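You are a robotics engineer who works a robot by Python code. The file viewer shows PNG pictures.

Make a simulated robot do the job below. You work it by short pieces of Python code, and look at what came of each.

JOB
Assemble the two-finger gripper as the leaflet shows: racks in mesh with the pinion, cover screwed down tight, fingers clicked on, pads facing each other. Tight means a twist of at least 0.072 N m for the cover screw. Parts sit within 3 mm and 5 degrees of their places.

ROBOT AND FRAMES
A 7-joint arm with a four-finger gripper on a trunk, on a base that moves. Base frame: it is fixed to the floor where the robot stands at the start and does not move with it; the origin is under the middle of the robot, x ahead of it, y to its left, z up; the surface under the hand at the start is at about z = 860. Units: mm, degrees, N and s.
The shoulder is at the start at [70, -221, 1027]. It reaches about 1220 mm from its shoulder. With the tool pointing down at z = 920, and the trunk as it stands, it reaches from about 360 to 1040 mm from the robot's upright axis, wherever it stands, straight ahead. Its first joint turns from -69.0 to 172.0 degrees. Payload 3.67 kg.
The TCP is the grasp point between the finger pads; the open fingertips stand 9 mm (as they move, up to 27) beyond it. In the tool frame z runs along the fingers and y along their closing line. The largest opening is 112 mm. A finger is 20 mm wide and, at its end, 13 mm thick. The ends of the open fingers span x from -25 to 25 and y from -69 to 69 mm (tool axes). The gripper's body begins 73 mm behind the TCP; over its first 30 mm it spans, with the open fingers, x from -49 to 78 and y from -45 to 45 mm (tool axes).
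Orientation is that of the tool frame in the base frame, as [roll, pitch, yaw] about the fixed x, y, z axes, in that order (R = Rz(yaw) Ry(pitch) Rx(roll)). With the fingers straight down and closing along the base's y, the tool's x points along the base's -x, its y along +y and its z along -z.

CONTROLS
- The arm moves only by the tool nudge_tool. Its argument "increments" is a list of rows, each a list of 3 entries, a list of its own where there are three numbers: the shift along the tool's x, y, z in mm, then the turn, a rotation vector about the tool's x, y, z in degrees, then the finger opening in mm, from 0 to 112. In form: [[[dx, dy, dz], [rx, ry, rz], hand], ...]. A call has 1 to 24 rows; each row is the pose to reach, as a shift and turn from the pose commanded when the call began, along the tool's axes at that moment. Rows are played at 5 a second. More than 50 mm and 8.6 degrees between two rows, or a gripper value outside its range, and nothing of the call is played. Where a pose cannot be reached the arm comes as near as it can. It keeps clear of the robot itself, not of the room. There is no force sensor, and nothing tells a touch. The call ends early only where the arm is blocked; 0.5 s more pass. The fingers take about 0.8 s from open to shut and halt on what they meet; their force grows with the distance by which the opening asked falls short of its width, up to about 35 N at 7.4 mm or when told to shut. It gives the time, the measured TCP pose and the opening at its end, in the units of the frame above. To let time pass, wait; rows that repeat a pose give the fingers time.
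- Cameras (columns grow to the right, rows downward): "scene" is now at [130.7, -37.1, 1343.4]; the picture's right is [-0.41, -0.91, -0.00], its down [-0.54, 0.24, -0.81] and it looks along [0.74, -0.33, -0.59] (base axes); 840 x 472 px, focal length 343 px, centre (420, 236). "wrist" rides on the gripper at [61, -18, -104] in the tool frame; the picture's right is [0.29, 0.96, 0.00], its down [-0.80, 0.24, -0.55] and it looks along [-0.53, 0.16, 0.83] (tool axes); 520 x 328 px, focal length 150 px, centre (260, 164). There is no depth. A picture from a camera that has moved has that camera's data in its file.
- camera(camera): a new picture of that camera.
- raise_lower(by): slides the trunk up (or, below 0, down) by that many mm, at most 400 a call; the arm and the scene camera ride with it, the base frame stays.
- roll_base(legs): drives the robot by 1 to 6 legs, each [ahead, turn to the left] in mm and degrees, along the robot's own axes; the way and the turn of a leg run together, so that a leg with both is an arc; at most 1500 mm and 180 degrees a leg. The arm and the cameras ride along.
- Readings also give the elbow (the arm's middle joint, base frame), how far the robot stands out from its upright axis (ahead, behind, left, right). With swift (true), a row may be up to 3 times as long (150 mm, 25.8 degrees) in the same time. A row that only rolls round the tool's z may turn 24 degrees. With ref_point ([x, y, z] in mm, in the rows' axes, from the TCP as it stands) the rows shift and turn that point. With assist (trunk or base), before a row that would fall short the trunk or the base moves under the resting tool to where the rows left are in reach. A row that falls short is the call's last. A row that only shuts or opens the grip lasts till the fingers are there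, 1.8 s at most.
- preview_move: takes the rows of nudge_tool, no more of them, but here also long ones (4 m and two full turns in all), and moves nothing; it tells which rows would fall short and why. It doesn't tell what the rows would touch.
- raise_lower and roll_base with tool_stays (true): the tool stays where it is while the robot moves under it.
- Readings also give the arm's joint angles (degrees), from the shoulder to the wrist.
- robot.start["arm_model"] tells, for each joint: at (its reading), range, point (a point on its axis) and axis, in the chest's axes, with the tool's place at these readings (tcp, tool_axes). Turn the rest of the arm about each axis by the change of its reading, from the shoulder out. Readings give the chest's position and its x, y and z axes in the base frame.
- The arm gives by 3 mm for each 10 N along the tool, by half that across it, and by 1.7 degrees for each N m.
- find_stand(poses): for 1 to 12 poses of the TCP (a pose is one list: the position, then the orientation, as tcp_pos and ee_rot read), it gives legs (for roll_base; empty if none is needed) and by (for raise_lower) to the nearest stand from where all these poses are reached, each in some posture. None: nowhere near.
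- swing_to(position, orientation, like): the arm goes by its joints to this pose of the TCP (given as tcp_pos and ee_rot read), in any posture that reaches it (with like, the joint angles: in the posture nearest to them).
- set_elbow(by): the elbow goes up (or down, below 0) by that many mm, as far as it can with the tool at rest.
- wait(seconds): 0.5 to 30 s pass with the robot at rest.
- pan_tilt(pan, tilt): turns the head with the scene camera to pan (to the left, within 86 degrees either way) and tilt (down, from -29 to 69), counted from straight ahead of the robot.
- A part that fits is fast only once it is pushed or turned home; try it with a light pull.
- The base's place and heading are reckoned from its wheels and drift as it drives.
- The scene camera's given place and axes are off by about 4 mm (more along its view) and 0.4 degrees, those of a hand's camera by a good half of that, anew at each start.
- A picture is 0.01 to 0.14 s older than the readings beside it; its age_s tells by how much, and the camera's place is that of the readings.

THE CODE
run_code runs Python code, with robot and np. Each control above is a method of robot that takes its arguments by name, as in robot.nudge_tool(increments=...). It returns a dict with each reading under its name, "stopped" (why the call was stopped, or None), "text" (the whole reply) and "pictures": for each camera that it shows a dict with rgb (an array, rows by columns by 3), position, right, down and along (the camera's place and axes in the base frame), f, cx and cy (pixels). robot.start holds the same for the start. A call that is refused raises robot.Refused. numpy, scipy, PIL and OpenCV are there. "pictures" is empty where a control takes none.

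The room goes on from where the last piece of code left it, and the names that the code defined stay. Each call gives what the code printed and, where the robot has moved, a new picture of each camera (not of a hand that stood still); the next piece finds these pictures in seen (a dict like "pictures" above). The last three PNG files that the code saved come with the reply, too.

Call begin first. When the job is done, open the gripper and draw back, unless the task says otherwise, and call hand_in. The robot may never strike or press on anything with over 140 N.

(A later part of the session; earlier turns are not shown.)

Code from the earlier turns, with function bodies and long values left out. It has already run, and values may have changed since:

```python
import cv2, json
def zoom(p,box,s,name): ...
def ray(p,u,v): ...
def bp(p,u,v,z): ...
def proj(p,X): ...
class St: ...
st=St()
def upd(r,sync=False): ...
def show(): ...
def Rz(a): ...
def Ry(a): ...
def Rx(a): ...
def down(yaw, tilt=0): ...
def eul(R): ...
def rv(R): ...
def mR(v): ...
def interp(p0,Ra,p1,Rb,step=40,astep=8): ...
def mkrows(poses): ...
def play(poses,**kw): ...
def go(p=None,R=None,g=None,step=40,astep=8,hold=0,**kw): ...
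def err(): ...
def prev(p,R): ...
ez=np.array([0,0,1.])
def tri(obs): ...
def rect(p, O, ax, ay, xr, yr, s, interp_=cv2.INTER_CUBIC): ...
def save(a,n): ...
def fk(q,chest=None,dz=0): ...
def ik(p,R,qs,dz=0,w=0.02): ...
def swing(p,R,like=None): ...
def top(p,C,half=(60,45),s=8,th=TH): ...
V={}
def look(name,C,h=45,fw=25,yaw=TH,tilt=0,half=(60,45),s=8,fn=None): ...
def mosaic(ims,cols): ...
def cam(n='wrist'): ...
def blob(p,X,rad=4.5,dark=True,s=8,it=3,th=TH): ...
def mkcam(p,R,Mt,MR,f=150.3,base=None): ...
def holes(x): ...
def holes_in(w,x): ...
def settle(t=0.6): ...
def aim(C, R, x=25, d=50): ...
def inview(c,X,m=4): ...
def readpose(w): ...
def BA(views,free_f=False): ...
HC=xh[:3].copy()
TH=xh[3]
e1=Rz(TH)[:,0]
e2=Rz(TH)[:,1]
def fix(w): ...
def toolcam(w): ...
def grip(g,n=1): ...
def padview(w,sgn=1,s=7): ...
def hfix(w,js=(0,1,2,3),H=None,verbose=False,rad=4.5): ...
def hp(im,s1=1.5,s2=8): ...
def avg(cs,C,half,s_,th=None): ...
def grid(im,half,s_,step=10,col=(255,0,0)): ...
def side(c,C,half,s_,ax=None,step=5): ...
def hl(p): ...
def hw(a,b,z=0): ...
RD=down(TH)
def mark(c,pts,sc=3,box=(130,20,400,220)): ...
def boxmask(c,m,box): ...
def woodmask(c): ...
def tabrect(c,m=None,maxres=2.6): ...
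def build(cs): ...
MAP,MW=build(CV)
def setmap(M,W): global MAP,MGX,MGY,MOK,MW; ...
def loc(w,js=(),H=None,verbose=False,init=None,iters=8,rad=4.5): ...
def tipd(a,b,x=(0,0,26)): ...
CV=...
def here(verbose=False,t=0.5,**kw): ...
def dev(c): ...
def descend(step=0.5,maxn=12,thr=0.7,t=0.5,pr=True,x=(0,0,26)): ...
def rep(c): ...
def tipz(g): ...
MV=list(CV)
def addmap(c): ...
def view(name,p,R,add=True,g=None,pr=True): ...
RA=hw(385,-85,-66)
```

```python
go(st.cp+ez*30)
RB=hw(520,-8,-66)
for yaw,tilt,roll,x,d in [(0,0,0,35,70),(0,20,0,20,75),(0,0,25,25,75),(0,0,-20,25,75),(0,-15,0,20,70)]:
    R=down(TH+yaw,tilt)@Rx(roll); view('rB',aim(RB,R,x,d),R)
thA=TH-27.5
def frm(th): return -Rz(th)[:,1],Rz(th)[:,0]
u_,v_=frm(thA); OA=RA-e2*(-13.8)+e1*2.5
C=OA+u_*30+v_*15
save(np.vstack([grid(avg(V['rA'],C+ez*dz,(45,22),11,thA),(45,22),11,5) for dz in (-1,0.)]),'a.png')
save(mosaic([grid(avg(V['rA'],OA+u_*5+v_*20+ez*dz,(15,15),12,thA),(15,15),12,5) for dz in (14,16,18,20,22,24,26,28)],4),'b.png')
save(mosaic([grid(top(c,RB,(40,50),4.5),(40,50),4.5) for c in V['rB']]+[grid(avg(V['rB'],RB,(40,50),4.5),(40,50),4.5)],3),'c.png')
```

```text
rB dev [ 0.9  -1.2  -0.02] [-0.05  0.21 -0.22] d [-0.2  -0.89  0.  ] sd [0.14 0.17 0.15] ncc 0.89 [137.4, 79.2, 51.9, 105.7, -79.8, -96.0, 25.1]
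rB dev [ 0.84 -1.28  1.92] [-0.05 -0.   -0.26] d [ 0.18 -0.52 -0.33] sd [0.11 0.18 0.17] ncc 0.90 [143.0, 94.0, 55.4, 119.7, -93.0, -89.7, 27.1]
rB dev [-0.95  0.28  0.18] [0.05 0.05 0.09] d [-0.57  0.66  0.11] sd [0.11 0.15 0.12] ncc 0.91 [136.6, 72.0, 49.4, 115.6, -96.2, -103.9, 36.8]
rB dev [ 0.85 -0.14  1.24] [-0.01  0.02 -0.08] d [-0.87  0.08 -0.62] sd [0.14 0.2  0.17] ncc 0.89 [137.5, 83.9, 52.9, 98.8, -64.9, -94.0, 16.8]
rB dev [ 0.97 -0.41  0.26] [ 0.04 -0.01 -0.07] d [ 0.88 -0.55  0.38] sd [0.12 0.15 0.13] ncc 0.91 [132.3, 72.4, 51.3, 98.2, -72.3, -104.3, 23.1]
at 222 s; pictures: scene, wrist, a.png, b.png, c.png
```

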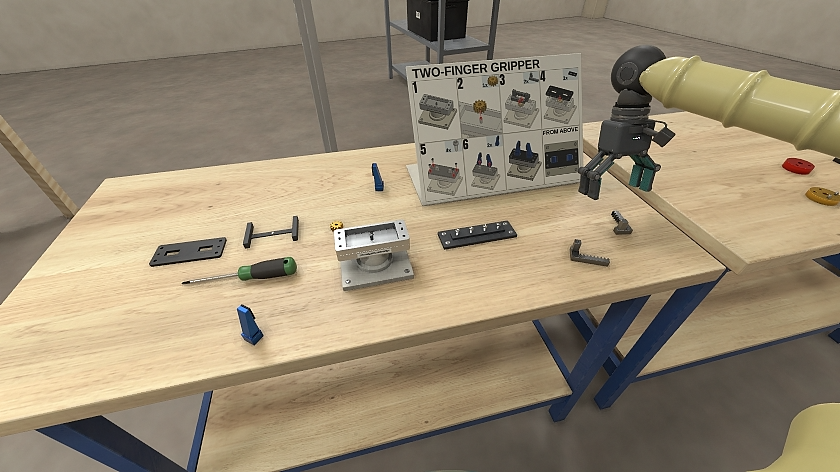

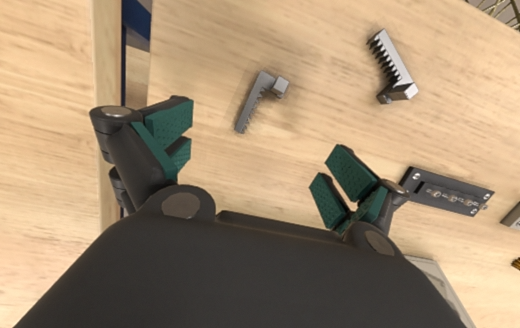

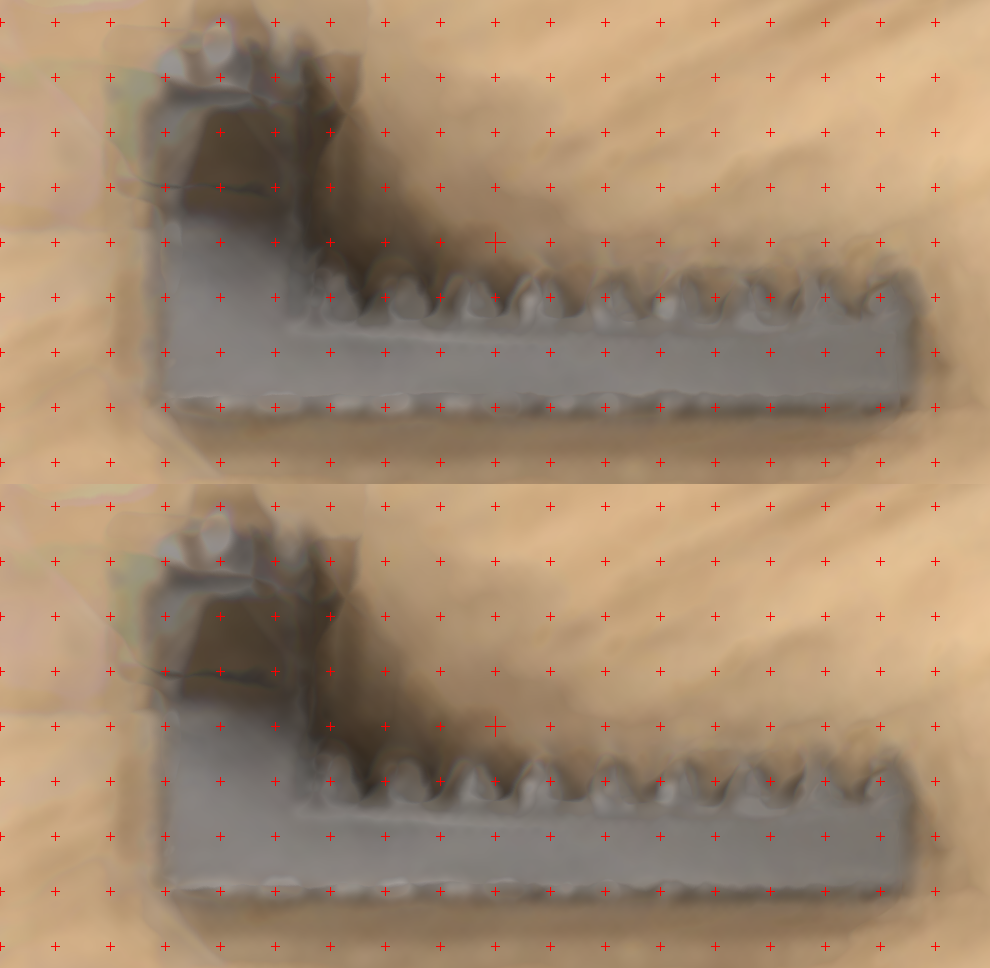

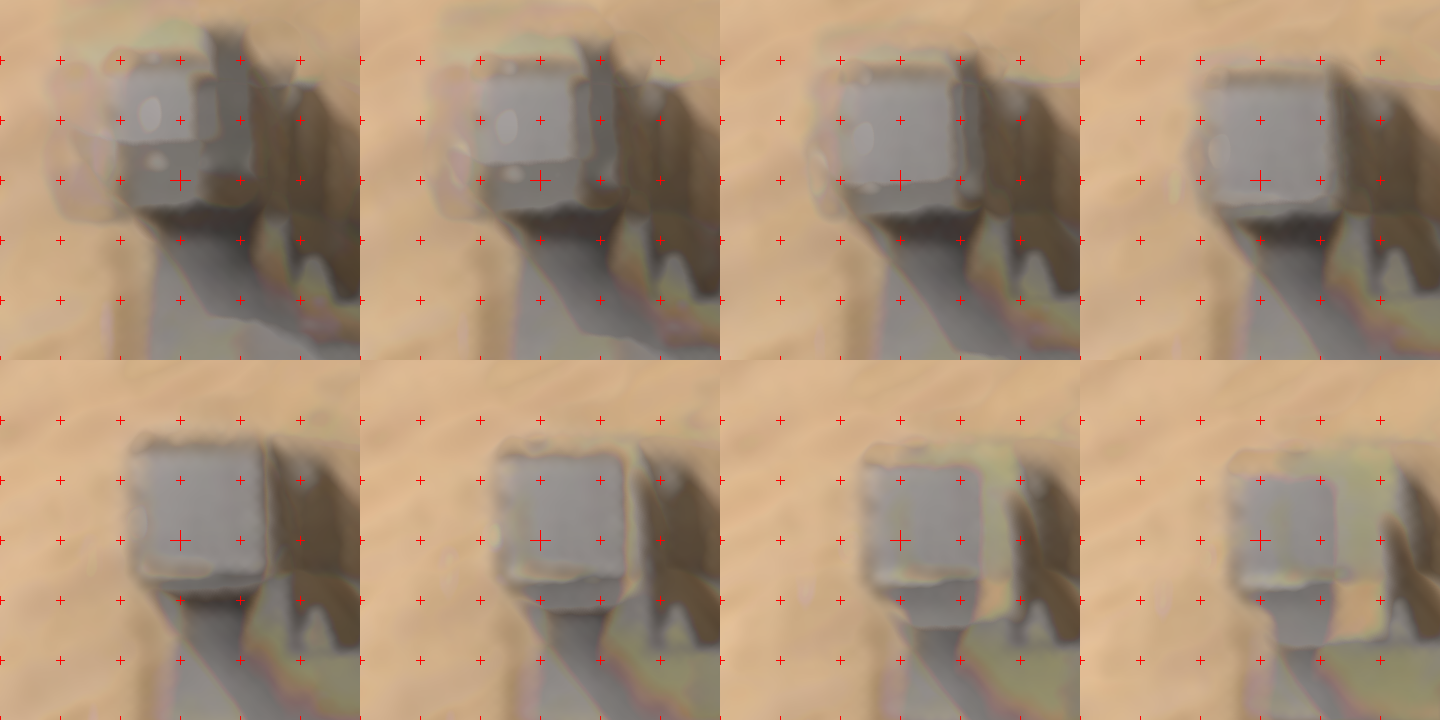

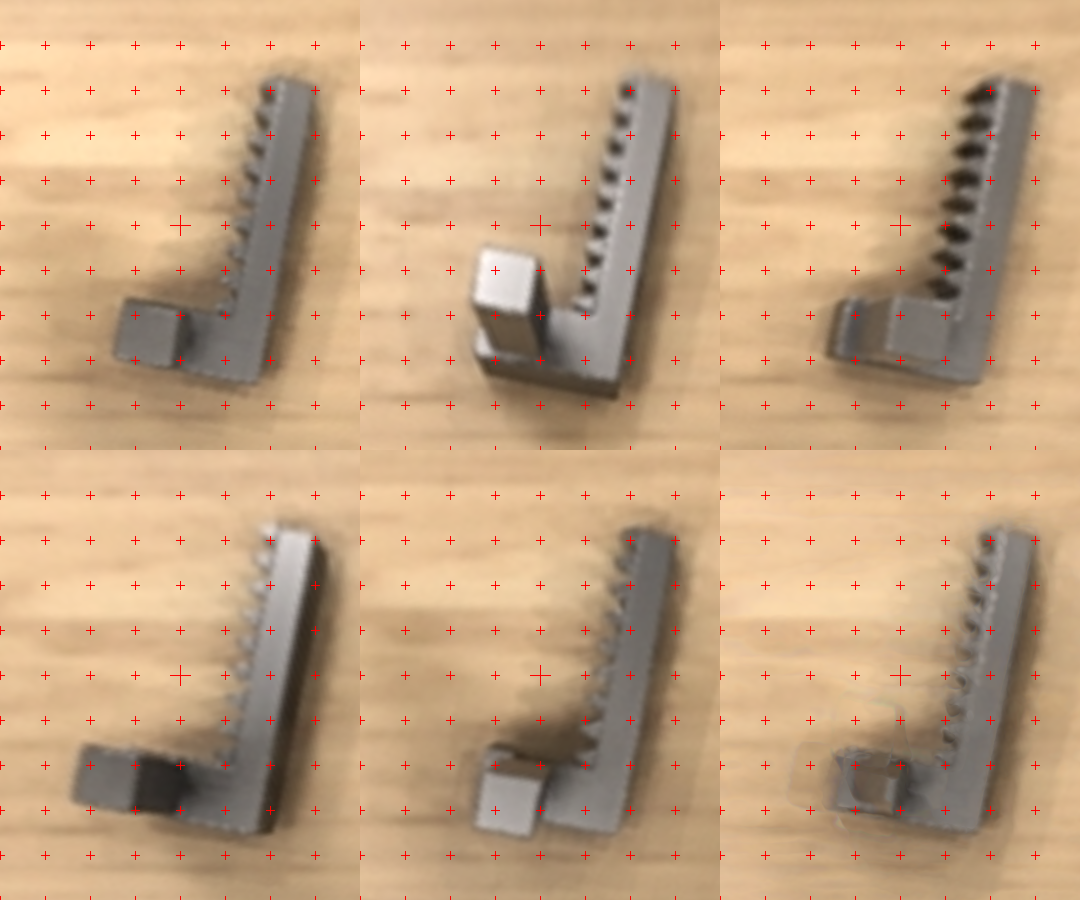

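```python
go(hw(400,-40,20),RD)
SC=hw(201,-2,-56)
for yaw,tilt,roll,x,d in [(0,0,0,40,60),(0,30,0,15,60),(0,45,0,15,50),(0,0,20,25,70),(0,0,-20,25,70)]:
    R=down(TH+yaw,tilt)@Rx(roll); view('sc',aim(SC,R,x,d),R)
go(hw(150,0,60),RD); go(hw(-50,100,60),RD)
PN=hw(-62,128,-66); print(hl([866,-189,870]))
for yaw,tilt,roll,x,d in [(0,0,0,40,60),(0,0,0,20,45),(0,0,20,25,60),(0,0,-20,25,60),(0,-20,0,20,60)]:
    R=down(TH+yaw,tilt)@Rx(roll); view('pn',aim(PN,R,x,d),R)
save(mosaic([grid(top(c,PN,(25,25),9),(25,25),9,5) for c in V['pn']]+[grid(avg(V['pn'],PN,(25,25),9),(25,25),9,5)],3),'a.png')
save(np.vstack([side(c,SC,(65,18),11,-e2) for c in V['sc'][1:3]]+[grid(top(V['sc'][0],SC,(65,18),11),(65,18),11,5)]),'b.png')
```

```text
sc dev [0.38 1.19 0.62] [-0.21 -0.14 -0.11] d [-0.53  0.08  0.2 ] sd [0.11 0.15 0.09] ncc 0.93 [129.4, 53.1, 57.8, 117.2, -69.4, -81.1, 56.5]
sc dev [ 0.35 -0.4   0.35] [-0.05 -0.05 -0.23] d [ 0.04  0.   -0.19] sd [0.1  0.18 0.13] ncc 0.94 [136.1, 63.4, 55.0, 139.9, -101.4, -71.9, 76.8]
sc dev [0.52 4.96 7.02] [-7.63 -0.15  0.19] d [-0.02 -0.17  0.46] sd [0.14 0.2  0.15] ncc 0.94 [135.5, 65.1, 53.6, 143.8, -112.2, -70.8, 81.7]
sc dev [0.39 7.64 0.46] [-7.51  0.08  0.13] d [ 0.12 -0.6  -0.09] sd [0.12 0.13 0.07] ncc 0.96 [130.2, 40.1, 54.8, 114.1, -67.9, -93.9, 60.2]
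sc dev [1.12 7.54 1.3 ] [-7.77  0.09 -0.1 ] d [-0.06 -0.62 -0.3 ] sd [0.13 0.16 0.1 ] ncc 0.92 [125.5, 62.5, 61.1, 113.2, -54.9, -77.7, 45.7]
[-69.8  119.84 -66.24]
pn dev [  1.11   3.23 -16.89] [-7.65  0.01 -0.12] d [0.   0.2  0.67] sd [0.1  0.16 0.11] ncc 0.84 [116.3, 19.6, 63.5, 86.9, -57.0, -80.0, 57.4]
pn dev [  0.77   2.67 -14.65] [-7.59  0.03 -0.13] d [-0.32 -0.44  0.01] sd [0.08 0.14 0.09] ncc 0.87 [116.9, 20.4, 62.6, 90.6, -57.3, -77.9, 59.4]
pn dev [  0.34   3.44 -14.82] [-7.82  0.28 -0.28] d [-0.34 -0.54  0.3 ] sd [0.09 0.14 0.09] ncc 0.91 [119.1, 8.8, 58.0, 83.3, -59.2, -91.0, 60.1]
pn dev [  0.16   3.35 -16.08] [-7.64  0.12  0.11] d [-0.51  0.34  0.01] sd [0.09 0.15 0.09] ncc 0.90 [112.3, 31.3, 68.6, 94.3, -53.4, -67.1, 54.4]
pn dev [  0.25   2.45 -19.33] [-7.63  0.1  -0.13] d [-0.11  0.48  0.41] sd [0.09 0.14 0.11] ncc 0.88 [110.1, 15.9, 64.5, 74.4, -44.0, -94.8, 50.6]
at 244 s; pictures: scene, wrist, a.png, b.png
```

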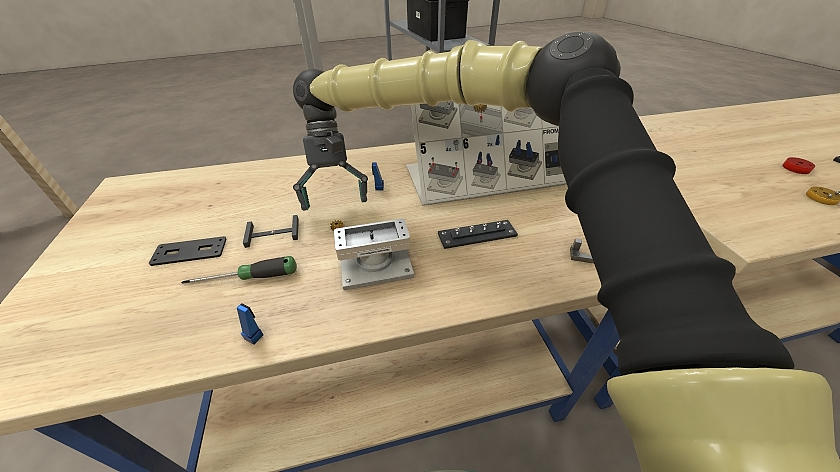

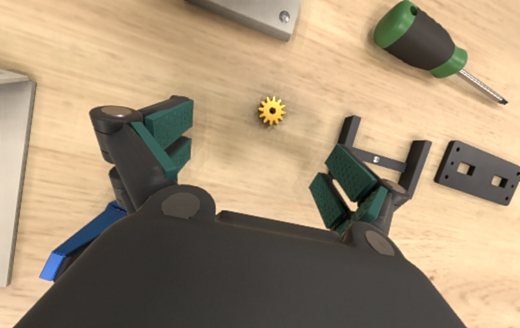

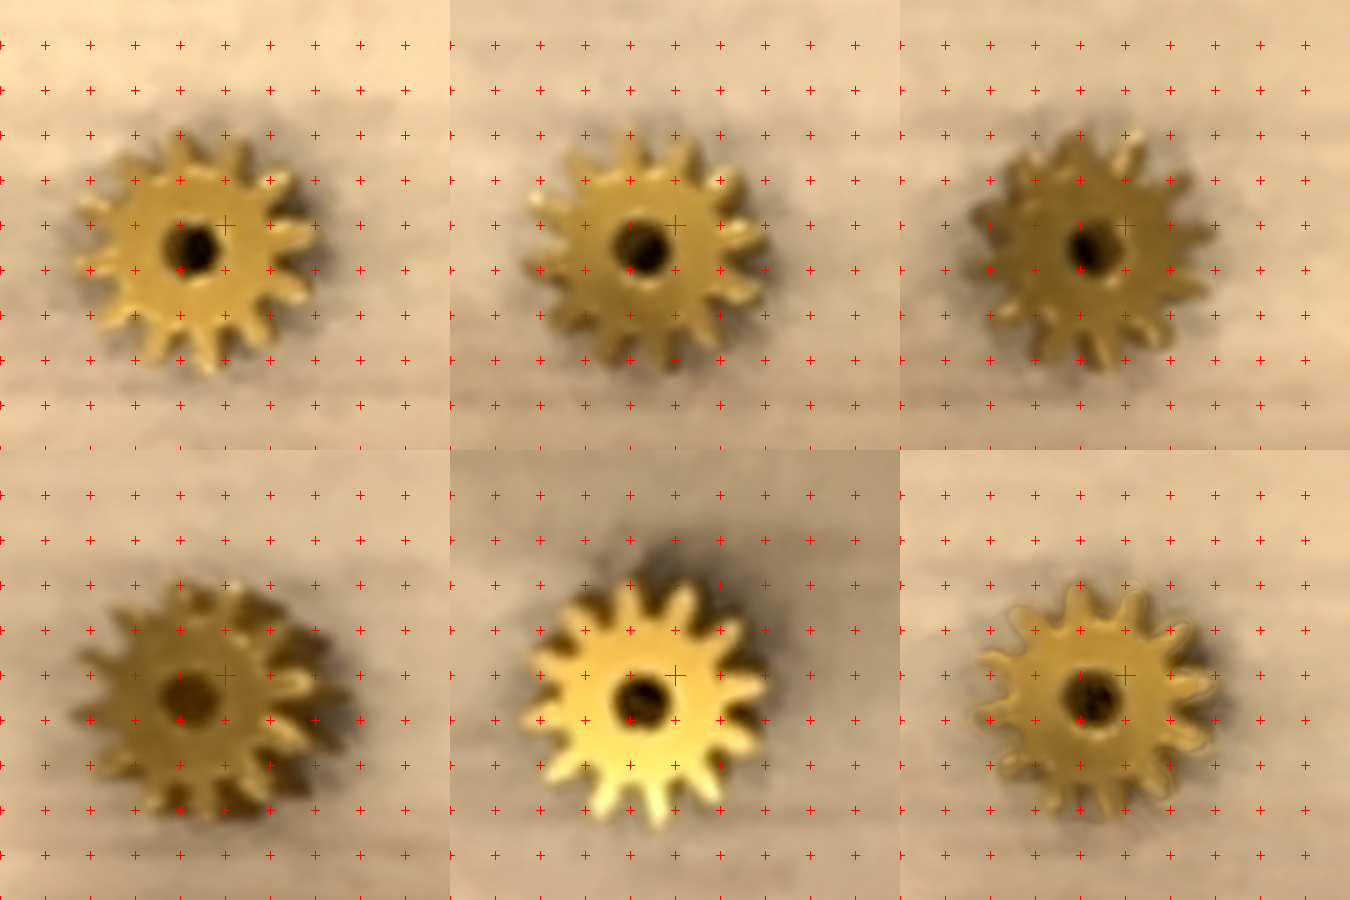

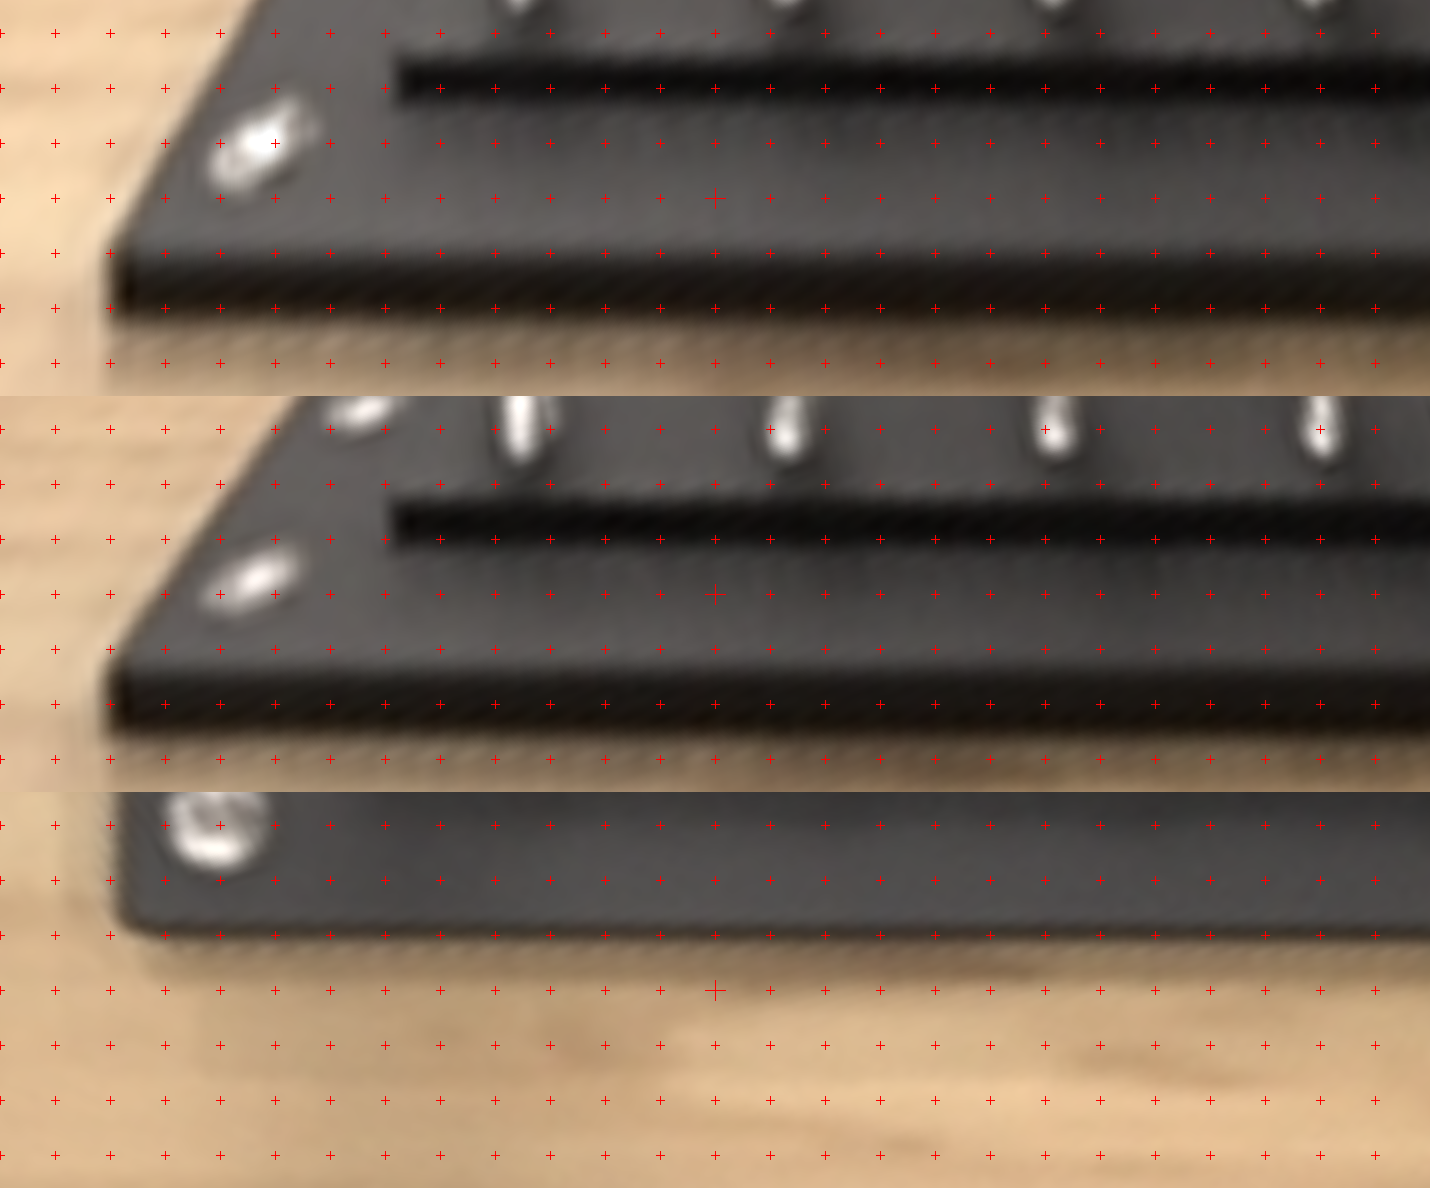

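```python
c=V['pn'][-1]; st.cp=c['tp'].copy(); st.cR=c['tR'].copy()
class Short(Exception): pass
def play(poses,tol=6,**kw):
    for i in range(0,len(poses),24):
        ch=poses[i:i+24]; rows=mkrows(ch)
        if np.linalg.norm(ch[-1][0]-st.cp)>15 or np.linalg.norm(rv(st.cR.T@ch[-1][1]))>5:
            t=robot.preview_move(increments=rows,**{k:v for k,v in kw.items() if k=='ref_point'})['text']
            if 'every row is in reach' not in t: raise Short(t)
        r=robot.nudge_tool(increments=rows,**kw)
        st.cp,st.cR,st.g=np.array(ch[-1][0],float),ch[-1][1],ch[-1][2]
        upd(r); a,b=err()
        if r['stopped'] or 'short' in r['text'] or np.linalg.norm(a)>tol or np.linalg.norm(b)>2:
            print(r['text'],a,b)
            if r['stopped'] or 'short' in r['text']: st.cp=st.p.copy(); st.cR=st.R.copy()
            raise Short('off')
    return r
go(st.cp+ez*30,RD); c=here(True); print(dev(c))
# pinion
ob=[(c,*proj(c,blob(c,PN-e2*-3.6+e1*-2.6,rad=6))) for c in V['pn']]
PN,res=tri(ob); print(hl(PN),PN,np.array(res).T)
def phase(c,C,r=11.8,n=12):
    t=np.radians(np.arange(0,360,2.)); X=C+(-e2*np.cos(t)[:,None]+e1*np.sin(t)[:,None])*r
    uv=proj(c,X).astype(np.float32)-0.5; px=cv2.remap(c['rgb'].astype(np.float32),uv[None,:,0],uv[None,:,1],cv2.INTER_CUBIC)[0]
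    y=(px[:,0]+px[:,1])/2-px[:,2]; z=(y*np.exp(1j*n*t)).mean(); return np.degrees(np.angle(z))/n,abs(z)
print([np.round(phase(c,PN),1) for c in V['pn']])
SC=hw(215,29,-56)
save(np.vstack([side(c,SC,(65,18),11,-e2) for c in V['sc'][1:3]]+[grid(top(V['sc'][0],SC,(65,18),11),(65,18),11,5)]),'b.png')
```

```text
loc d [ 0.08  0.03  0.47  0.04  0.01 -0.  ] sd [0.07 0.12 0.08] ncc 0.87 n 13677 holes []
(array([0.04, 0.53, 1.94]), array([-0.24, -0.09,  0.39]))
[-65.61 125.22 -65.46] [ 870.17 -194.4   870.78] [[ 0.    0.16 -0.14  0.02 -0.03]
 [ 0.03 -0.17 -0.04  0.01  0.16]]
[array([ 8.7, 12.4]), array([8.5, 8.6]), array([8.5, 5.2]), array([8.8, 4.5]), array([ 8.4, 12.1])]
at 246 s; pictures: scene, wrist, b.png
```

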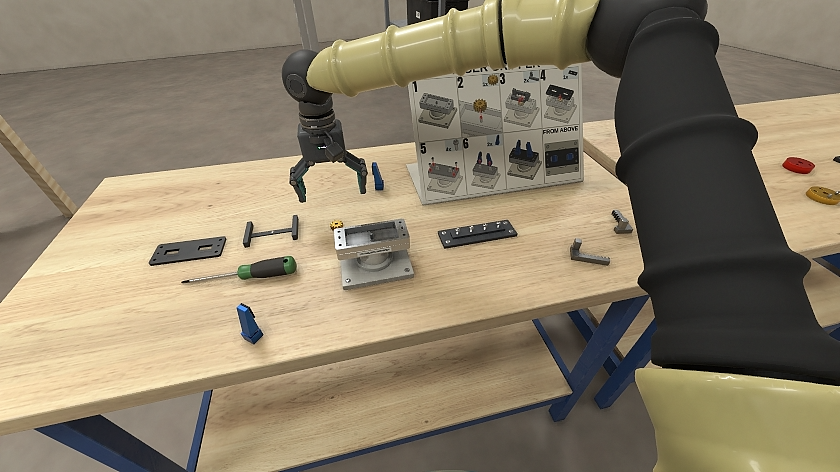

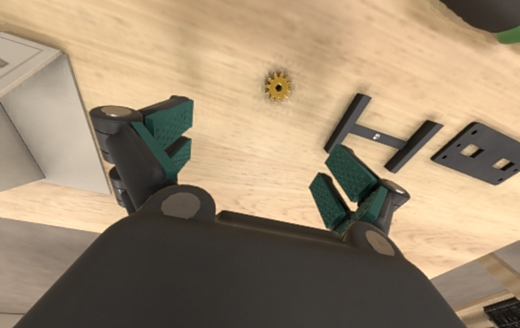

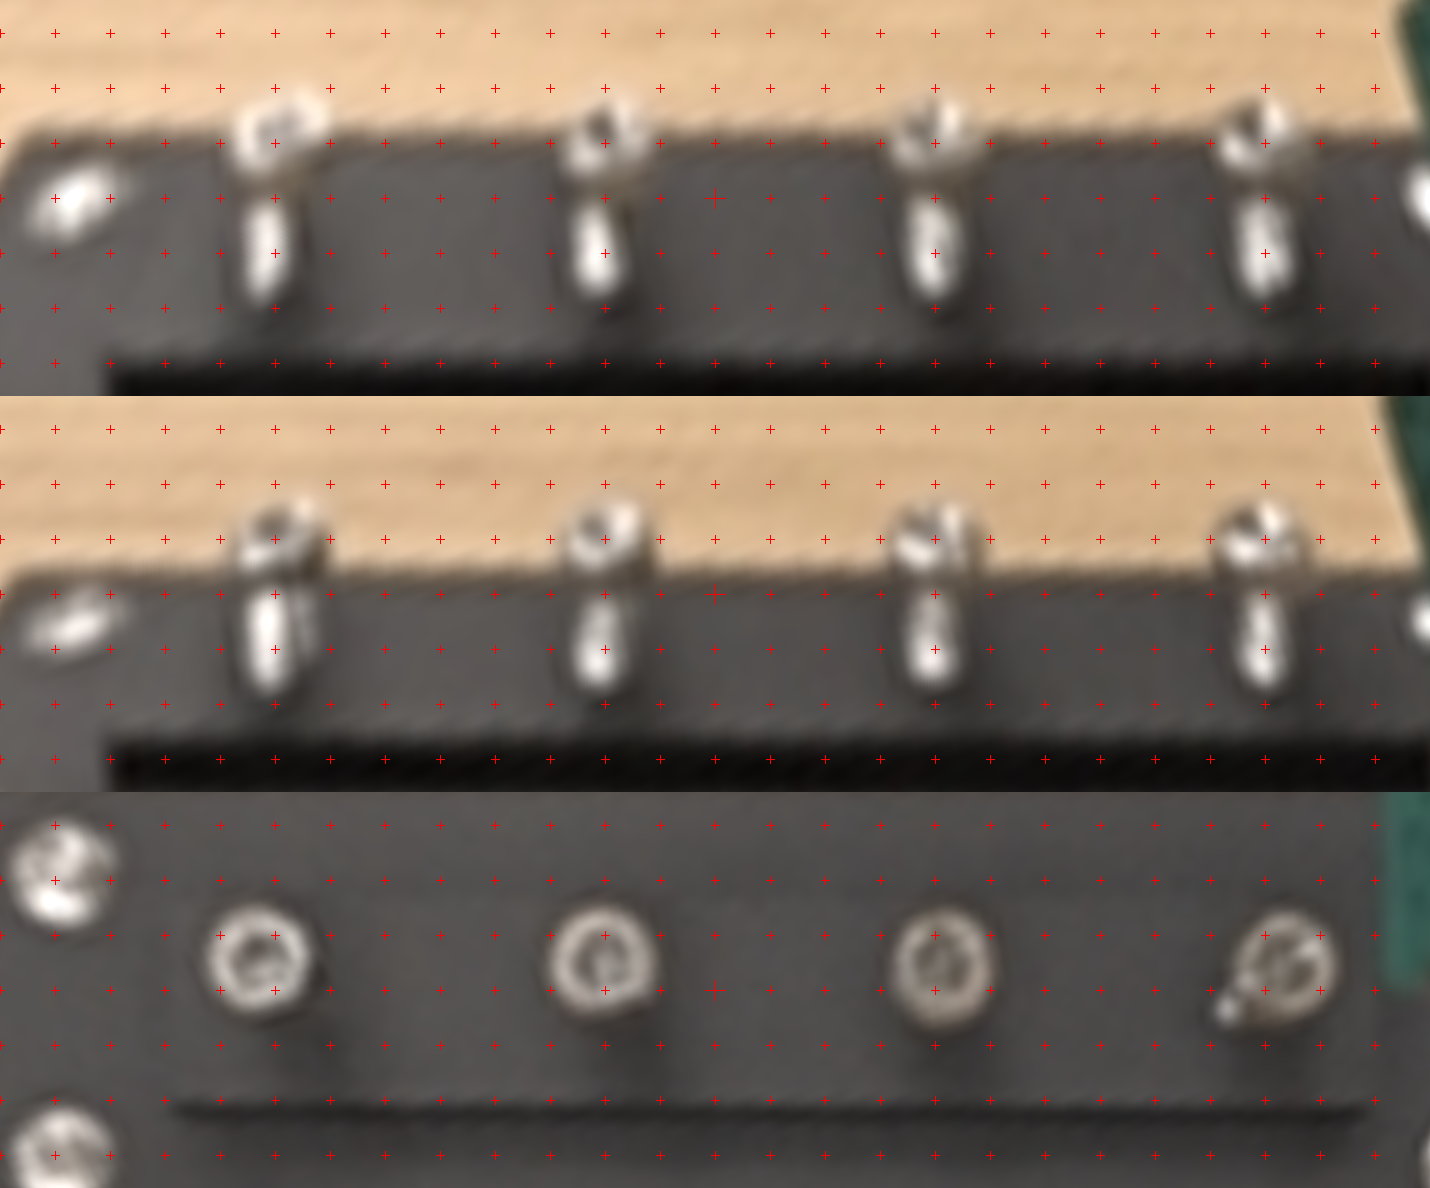

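```python
st.cR=st.c['tR'].copy(); st.cp=st.c['tp'].copy()
st.b=np.zeros(3); st.bR=np.zeros(3)
def gob(p,R,**kw): return go(np.array(p)-st.b,mR(-st.bR)@R,**kw)
def servo(p,R,tol=(0.25,0.25,0.4),n=6,g=None,pr=True,x=None,**kw):
    # p: wanted place of the tool point x (default: the TCP)
    x=np.zeros(3) if x is None else np.array(x,float); p=np.array(p,float); pt=p-R@x
    for k in range(n):
        gob(pt,R,g=g,**kw); c=here(); e=hl(c['tp']+c['tR']@x)-hl(p); er=rv(c['tR']@R.T)
        al=(0.6,0.5,0.4,0.35)[min(k,3)]
        st.b=st.b+al*(c['tp']-c['cp']-st.b); st.bR=st.bR+0.8*(rv(c['tR']@c['cR'].T)-st.bR)
        if pr: print(' servo',k,e,er,'ncc %.2f'%c['ncc'])
        if (abs(e)<tol).all() and np.linalg.norm(er)<0.2: break
    return c
RP_=down(TH+8.6); PN[2]=870.6
tp=PN+ez*(-4.2+tipz(24.5))
go(tp+ez*40,RP_,g=42)
c=servo(tp+ez*10,RP_,tol=(0.4,0.4,0.6))
c=servo(tp,RP_,tol=(0.3,0.25,0.3))
save(mark(c,[PN],5),'a.png')
```

```text
servo 0 [-1.33 -0.11 -2.09] [-0.16 -0.29 -0.31] ncc 0.90
 servo 1 [-0.17 -0.54  0.01] [-0.   -0.05  0.04] ncc 0.90
 servo 2 [ 0.1  -0.31 -0.23] [ 0.01 -0.03  0.04] ncc 0.90
 servo 0 [ 0.69 -0.    0.07] [ 0.02 -0.09  0.05] ncc 0.90
 servo 1 [-0.09  0.51 -0.26] [ 0.   -0.06  0.05] ncc 0.90
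 servo 2 [-0.05  0.51 -0.22] [ 0.01 -0.06  0.05] ncc 0.90
 servo 3 [-0.08 -0.26 -0.4 ] [-0.   -0.07  0.04] ncc 0.89
 servo 4 [0.47 0.03 0.54] [ 0.15  0.23 -0.28] ncc 0.90
 servo 5 [0.44 0.04 0.55] [ 0.15  0.24 -0.28] ncc 0.90
at 256 s; pictures: scene, wrist, a.png
```

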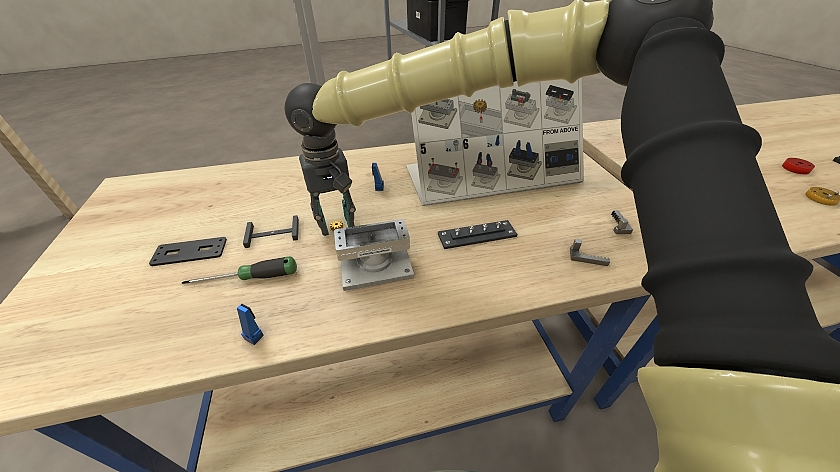

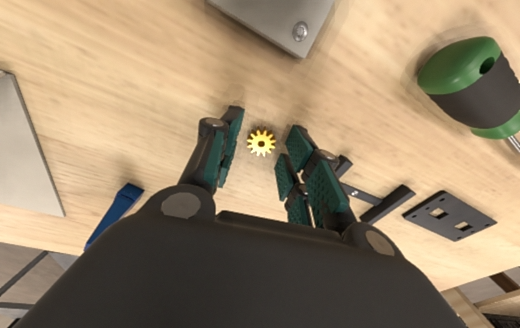

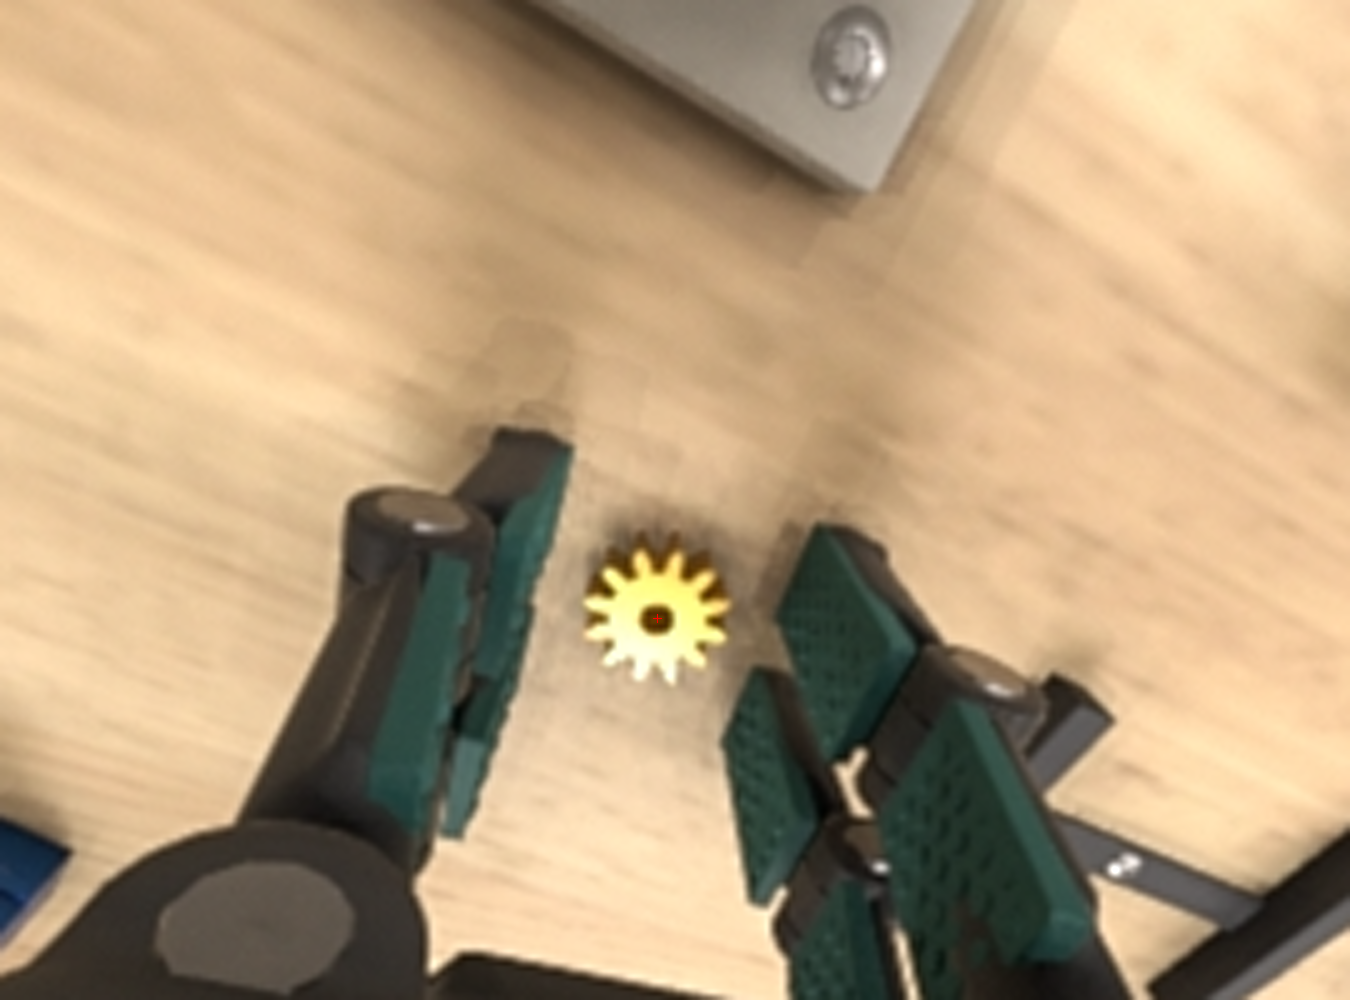

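```python
def intool(c,X): return c['tR'].T@(np.array(X)-c['tp'])
grip(19); c=here(); print('gap',st.gap,dev(c))
Y=blob(c,PN,rad=6); print('pinion in tool',intool(c,Y),'moved',Y-PN,phase(c,Y)); zt=intool(c,Y)[2]
go(st.cp+ez*30,step=10); c=here(); print('gap',st.gap)
Y=blob(c,c['tp']+c['tR']@[0,0,zt],rad=6); pin_t=intool(c,Y); print('pinion in tool',pin_t,phase(c,Y))
save(mark(c,[Y],5),'a.png')
```

```text
gap 24.4 (array([-0.06, -0.05, -1.03]), array([ 0.51,  0.15, -0.04]))
pinion in tool [-0.9   0.07 23.96] moved [ 0.94 -0.32  0.  ] (np.float64(8.366889241428076), np.float64(4.658815562782609))
gap 24.4
pinion in tool [-1.11  0.11 23.96] (np.float64(8.832901001711566), np.float64(3.3996645421270952))
at 259 s; pictures: scene, wrist, a.png
```

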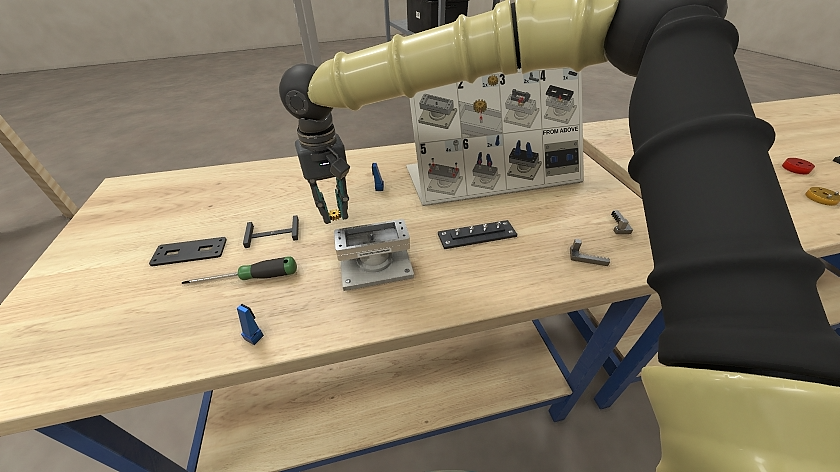

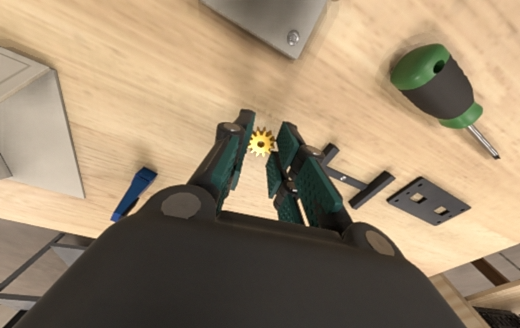

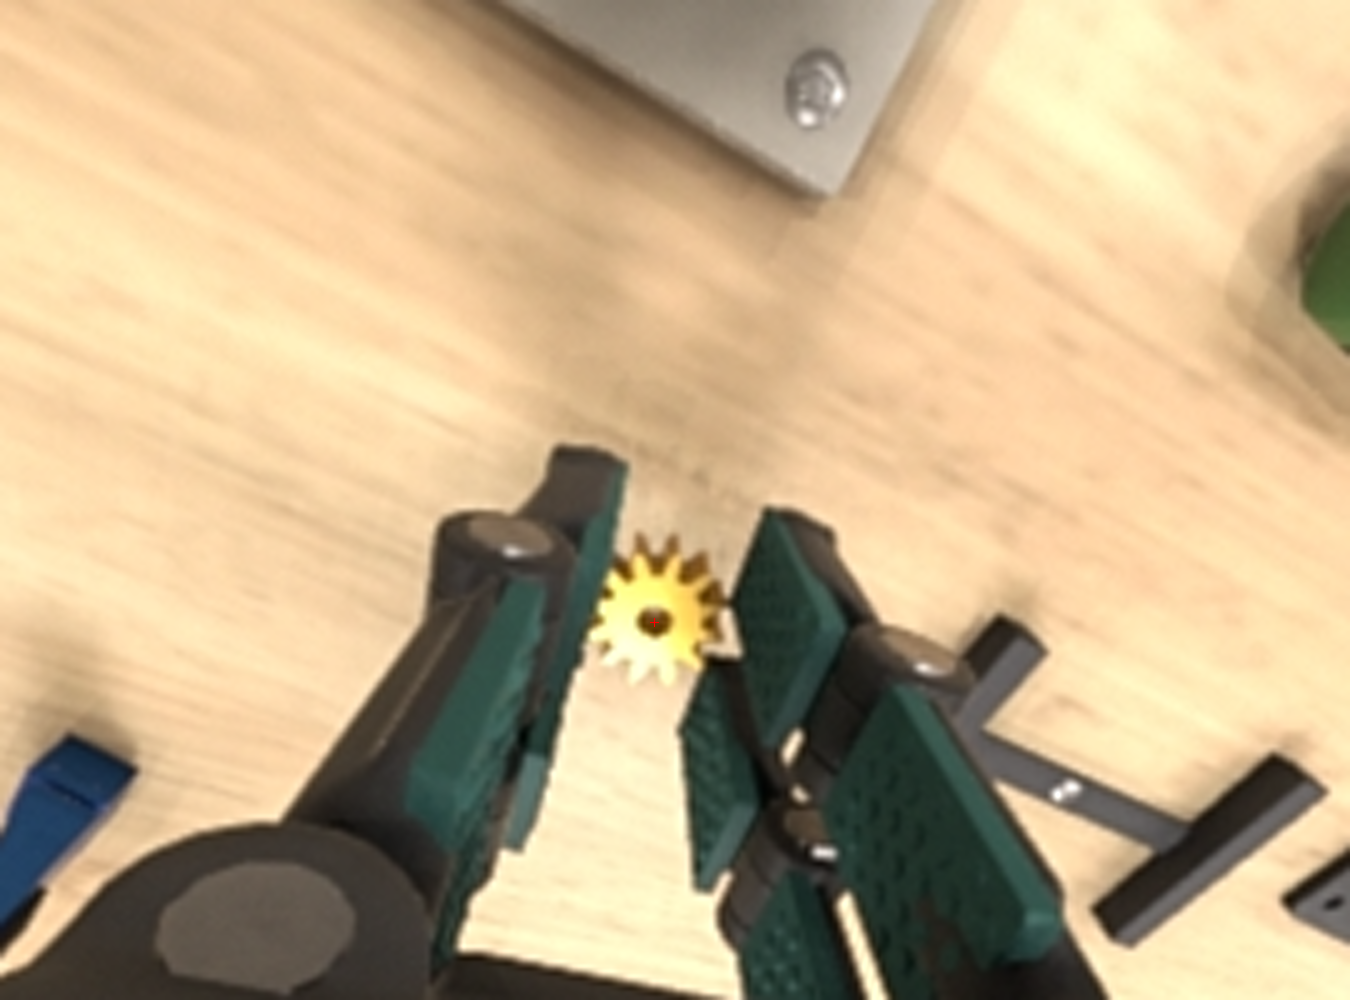

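```python
gob(tp+ez*4.5,RP_,step=10)
o=descend(step=1,maxn=8,thr=1.2,x=(0,0,0))
print('pick height of TCP',hl(PN)[2]+zt)
c=o[-1]; Y=blob(c,c['tp']+c['tR']@[0,0,zt],rad=6); print(intool(c,Y))
go(st.cp+ez*30,step=10); c=here(); Y=blob(c,c['tp']+c['tR']@[0,0,zt],rad=6); print(intool(c,Y))
```

```text
start [-65.07 124.5  -37.63] [ 0.33 -0.8  -1.28] [ 0.3   0.19 -0.26]
0 tip [-65.75 124.94 -39.  ] lag [-0.67  0.45 -0.37] rot [ 0.29  0.22 -0.25] gap 24.4 ncc 0.90
1 tip [-65.51 125.17 -39.32] lag [-0.44  0.68  0.3 ] rot [ 0.3   0.22 -0.26] gap 24.4 ncc 0.90
2 tip [-65.27 125.4  -40.73] lag [-0.2   0.91 -0.1 ] rot [ 0.29  0.21 -0.25] gap 24.4 ncc 0.90
3 tip [-65.26 125.41 -40.69] lag [-0.19  0.92  0.94] rot [ 0.3   0.21 -0.25] gap 24.4 ncc 0.90
4 tip [-65.26 124.86 -41.77] lag [-0.18  0.37  0.86] rot [ 0.21  0.24 -0.26] gap 24.4 ncc 0.90
5 tip [-65.19 124.87 -41.75] lag [-0.12  0.37  1.87] rot [ 0.23  0.27 -0.27] gap 24.4 ncc 0.90
pick height of TCP -41.685695265661046
[-0.93  0.07 23.96]
[-1.13  0.09 23.96]
at 267 s; pictures: scene, wrist
```

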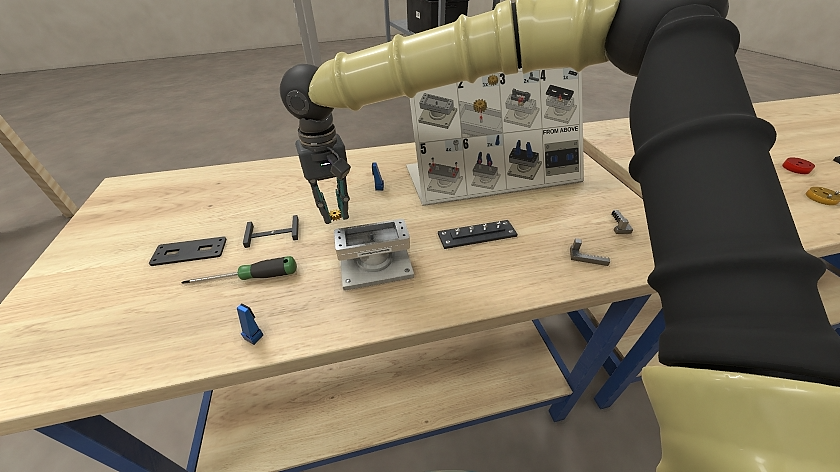

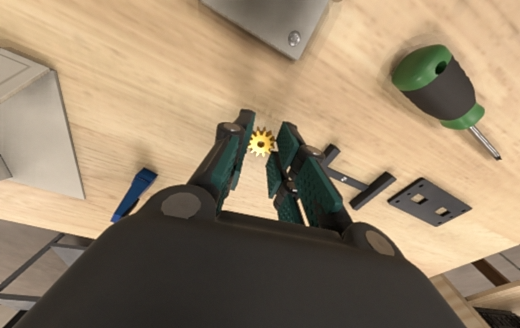

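```python
pin_b=np.array([-0.95,0.07,34.5])
go(hw(-65,125,65)); gob(hw(0,0,55),RD)
c=servo(hw(0,0,6),RD,x=pin_b,tol=(0.4,0.4,0.6))
c=servo(hw(0,0,1.2),RD,x=pin_b,tol=(0.25,0.25,0.6),n=8)
def lower(a,b,zs,R,x,thr=1.3,step=None):
    out=[]
    for z in zs:
        gob(hw(a,b,z)-R@x,R); c=here(); q=hl(c['tp']+c['tR']@x); out.append(c)
        print('z %.1f'%z,'at',q,'lag %.2f'%(q[2]-z),'rot',Rz(TH-90).T@rv(c['tR']@R.T),'gap',st.gap,'ncc %.2f'%c['ncc'])
        if q[2]-z>thr: break
    return out
o=lower(0,0,[0,-1,-2,-3,-4,-5,-6],RD,pin_b)
c=o[-1]; print(intool(c,blob(c,c['tp']+c['tR']@[0,0,zt],rad=6)))
save(mark(c,[HC],5),'a.png')
```

```text
servo 0 [ 0.43 -0.92  0.31] [-0.27  0.15  0.29] ncc 0.98
 servo 1 [-0.29 -0.44 -0.08] [ 0.2  -0.09 -0.2 ] ncc 0.98
 servo 2 [ 0.05 -0.21 -0.42] [ 0.21 -0.09 -0.2 ] ncc 0.98
 servo 3 [-0.45  0.1  -0.74] [-0.21  0.16  0.29] ncc 0.98
 servo 4 [-0.23 -0.7  -0.03] [-0.21  0.15  0.29] ncc 0.98
 servo 5 [-0.08 -0.17 -0.39] [ 0.01 -0.5  -0.2 ] ncc 0.98
 servo 0 [0.17 0.05 0.23] [ 0.26 -0.04 -0.2 ] ncc 0.98
 servo 1 [-0.29  0.42 -0.08] [-0.16  0.2   0.29] ncc 0.98
 servo 2 [-0.14 -0.37 -0.39] [-0.12  0.18 -0.2 ] ncc 0.98
 servo 3 [ 0.2  -0.12  0.28] [-0.13  0.22 -0.21] ncc 0.98
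 servo 4 [ 0.29  0.32 -0.03] [ 0.1  -0.49  0.29] ncc 0.98
 servo 5 [-0.65  0.83 -0.53] [ 0.02 -0.   -0.06] ncc 0.98
 servo 6 [-0.22  0.18 -0.17] [ 0.02 -0.01 -0.06] ncc 0.98
z 0.0 at [-0.17 -0.6  -0.34] lag -0.34 rot [ 0.    0.02 -0.06] gap 24.4 ncc 0.98
z -1.0 at [-0.57  0.11 -0.97] lag 0.03 rot [-0.01  0.02 -0.06] gap 24.4 ncc 0.98
z -2.0 at [-0.16  0.21 -2.28] lag -0.28 rot [-0.    0.02 -0.06] gap 24.4 ncc 0.98
z -3.0 at [ 0.19  0.48 -3.25] lag -0.25 rot [ 0.    0.02 -0.03] gap 24.4 ncc 0.98
z -4.0 at [-0.3   0.01 -3.93] lag 0.07 rot [ 0.05 -0.04 -0.06] gap 24.4 ncc 0.98
z -5.0 at [-0.08  0.13 -5.29] lag -0.29 rot [ 0.02  0.02 -0.05] gap 24.4 ncc 0.98
z -6.0 at [-0.02  0.19 -5.24] lag 0.76 rot [ 0.01  0.02 -0.06] gap 24.4 ncc 0.98
[-0.94  0.06 23.96]
at 288 s; pictures: scene, wrist, a.png
```

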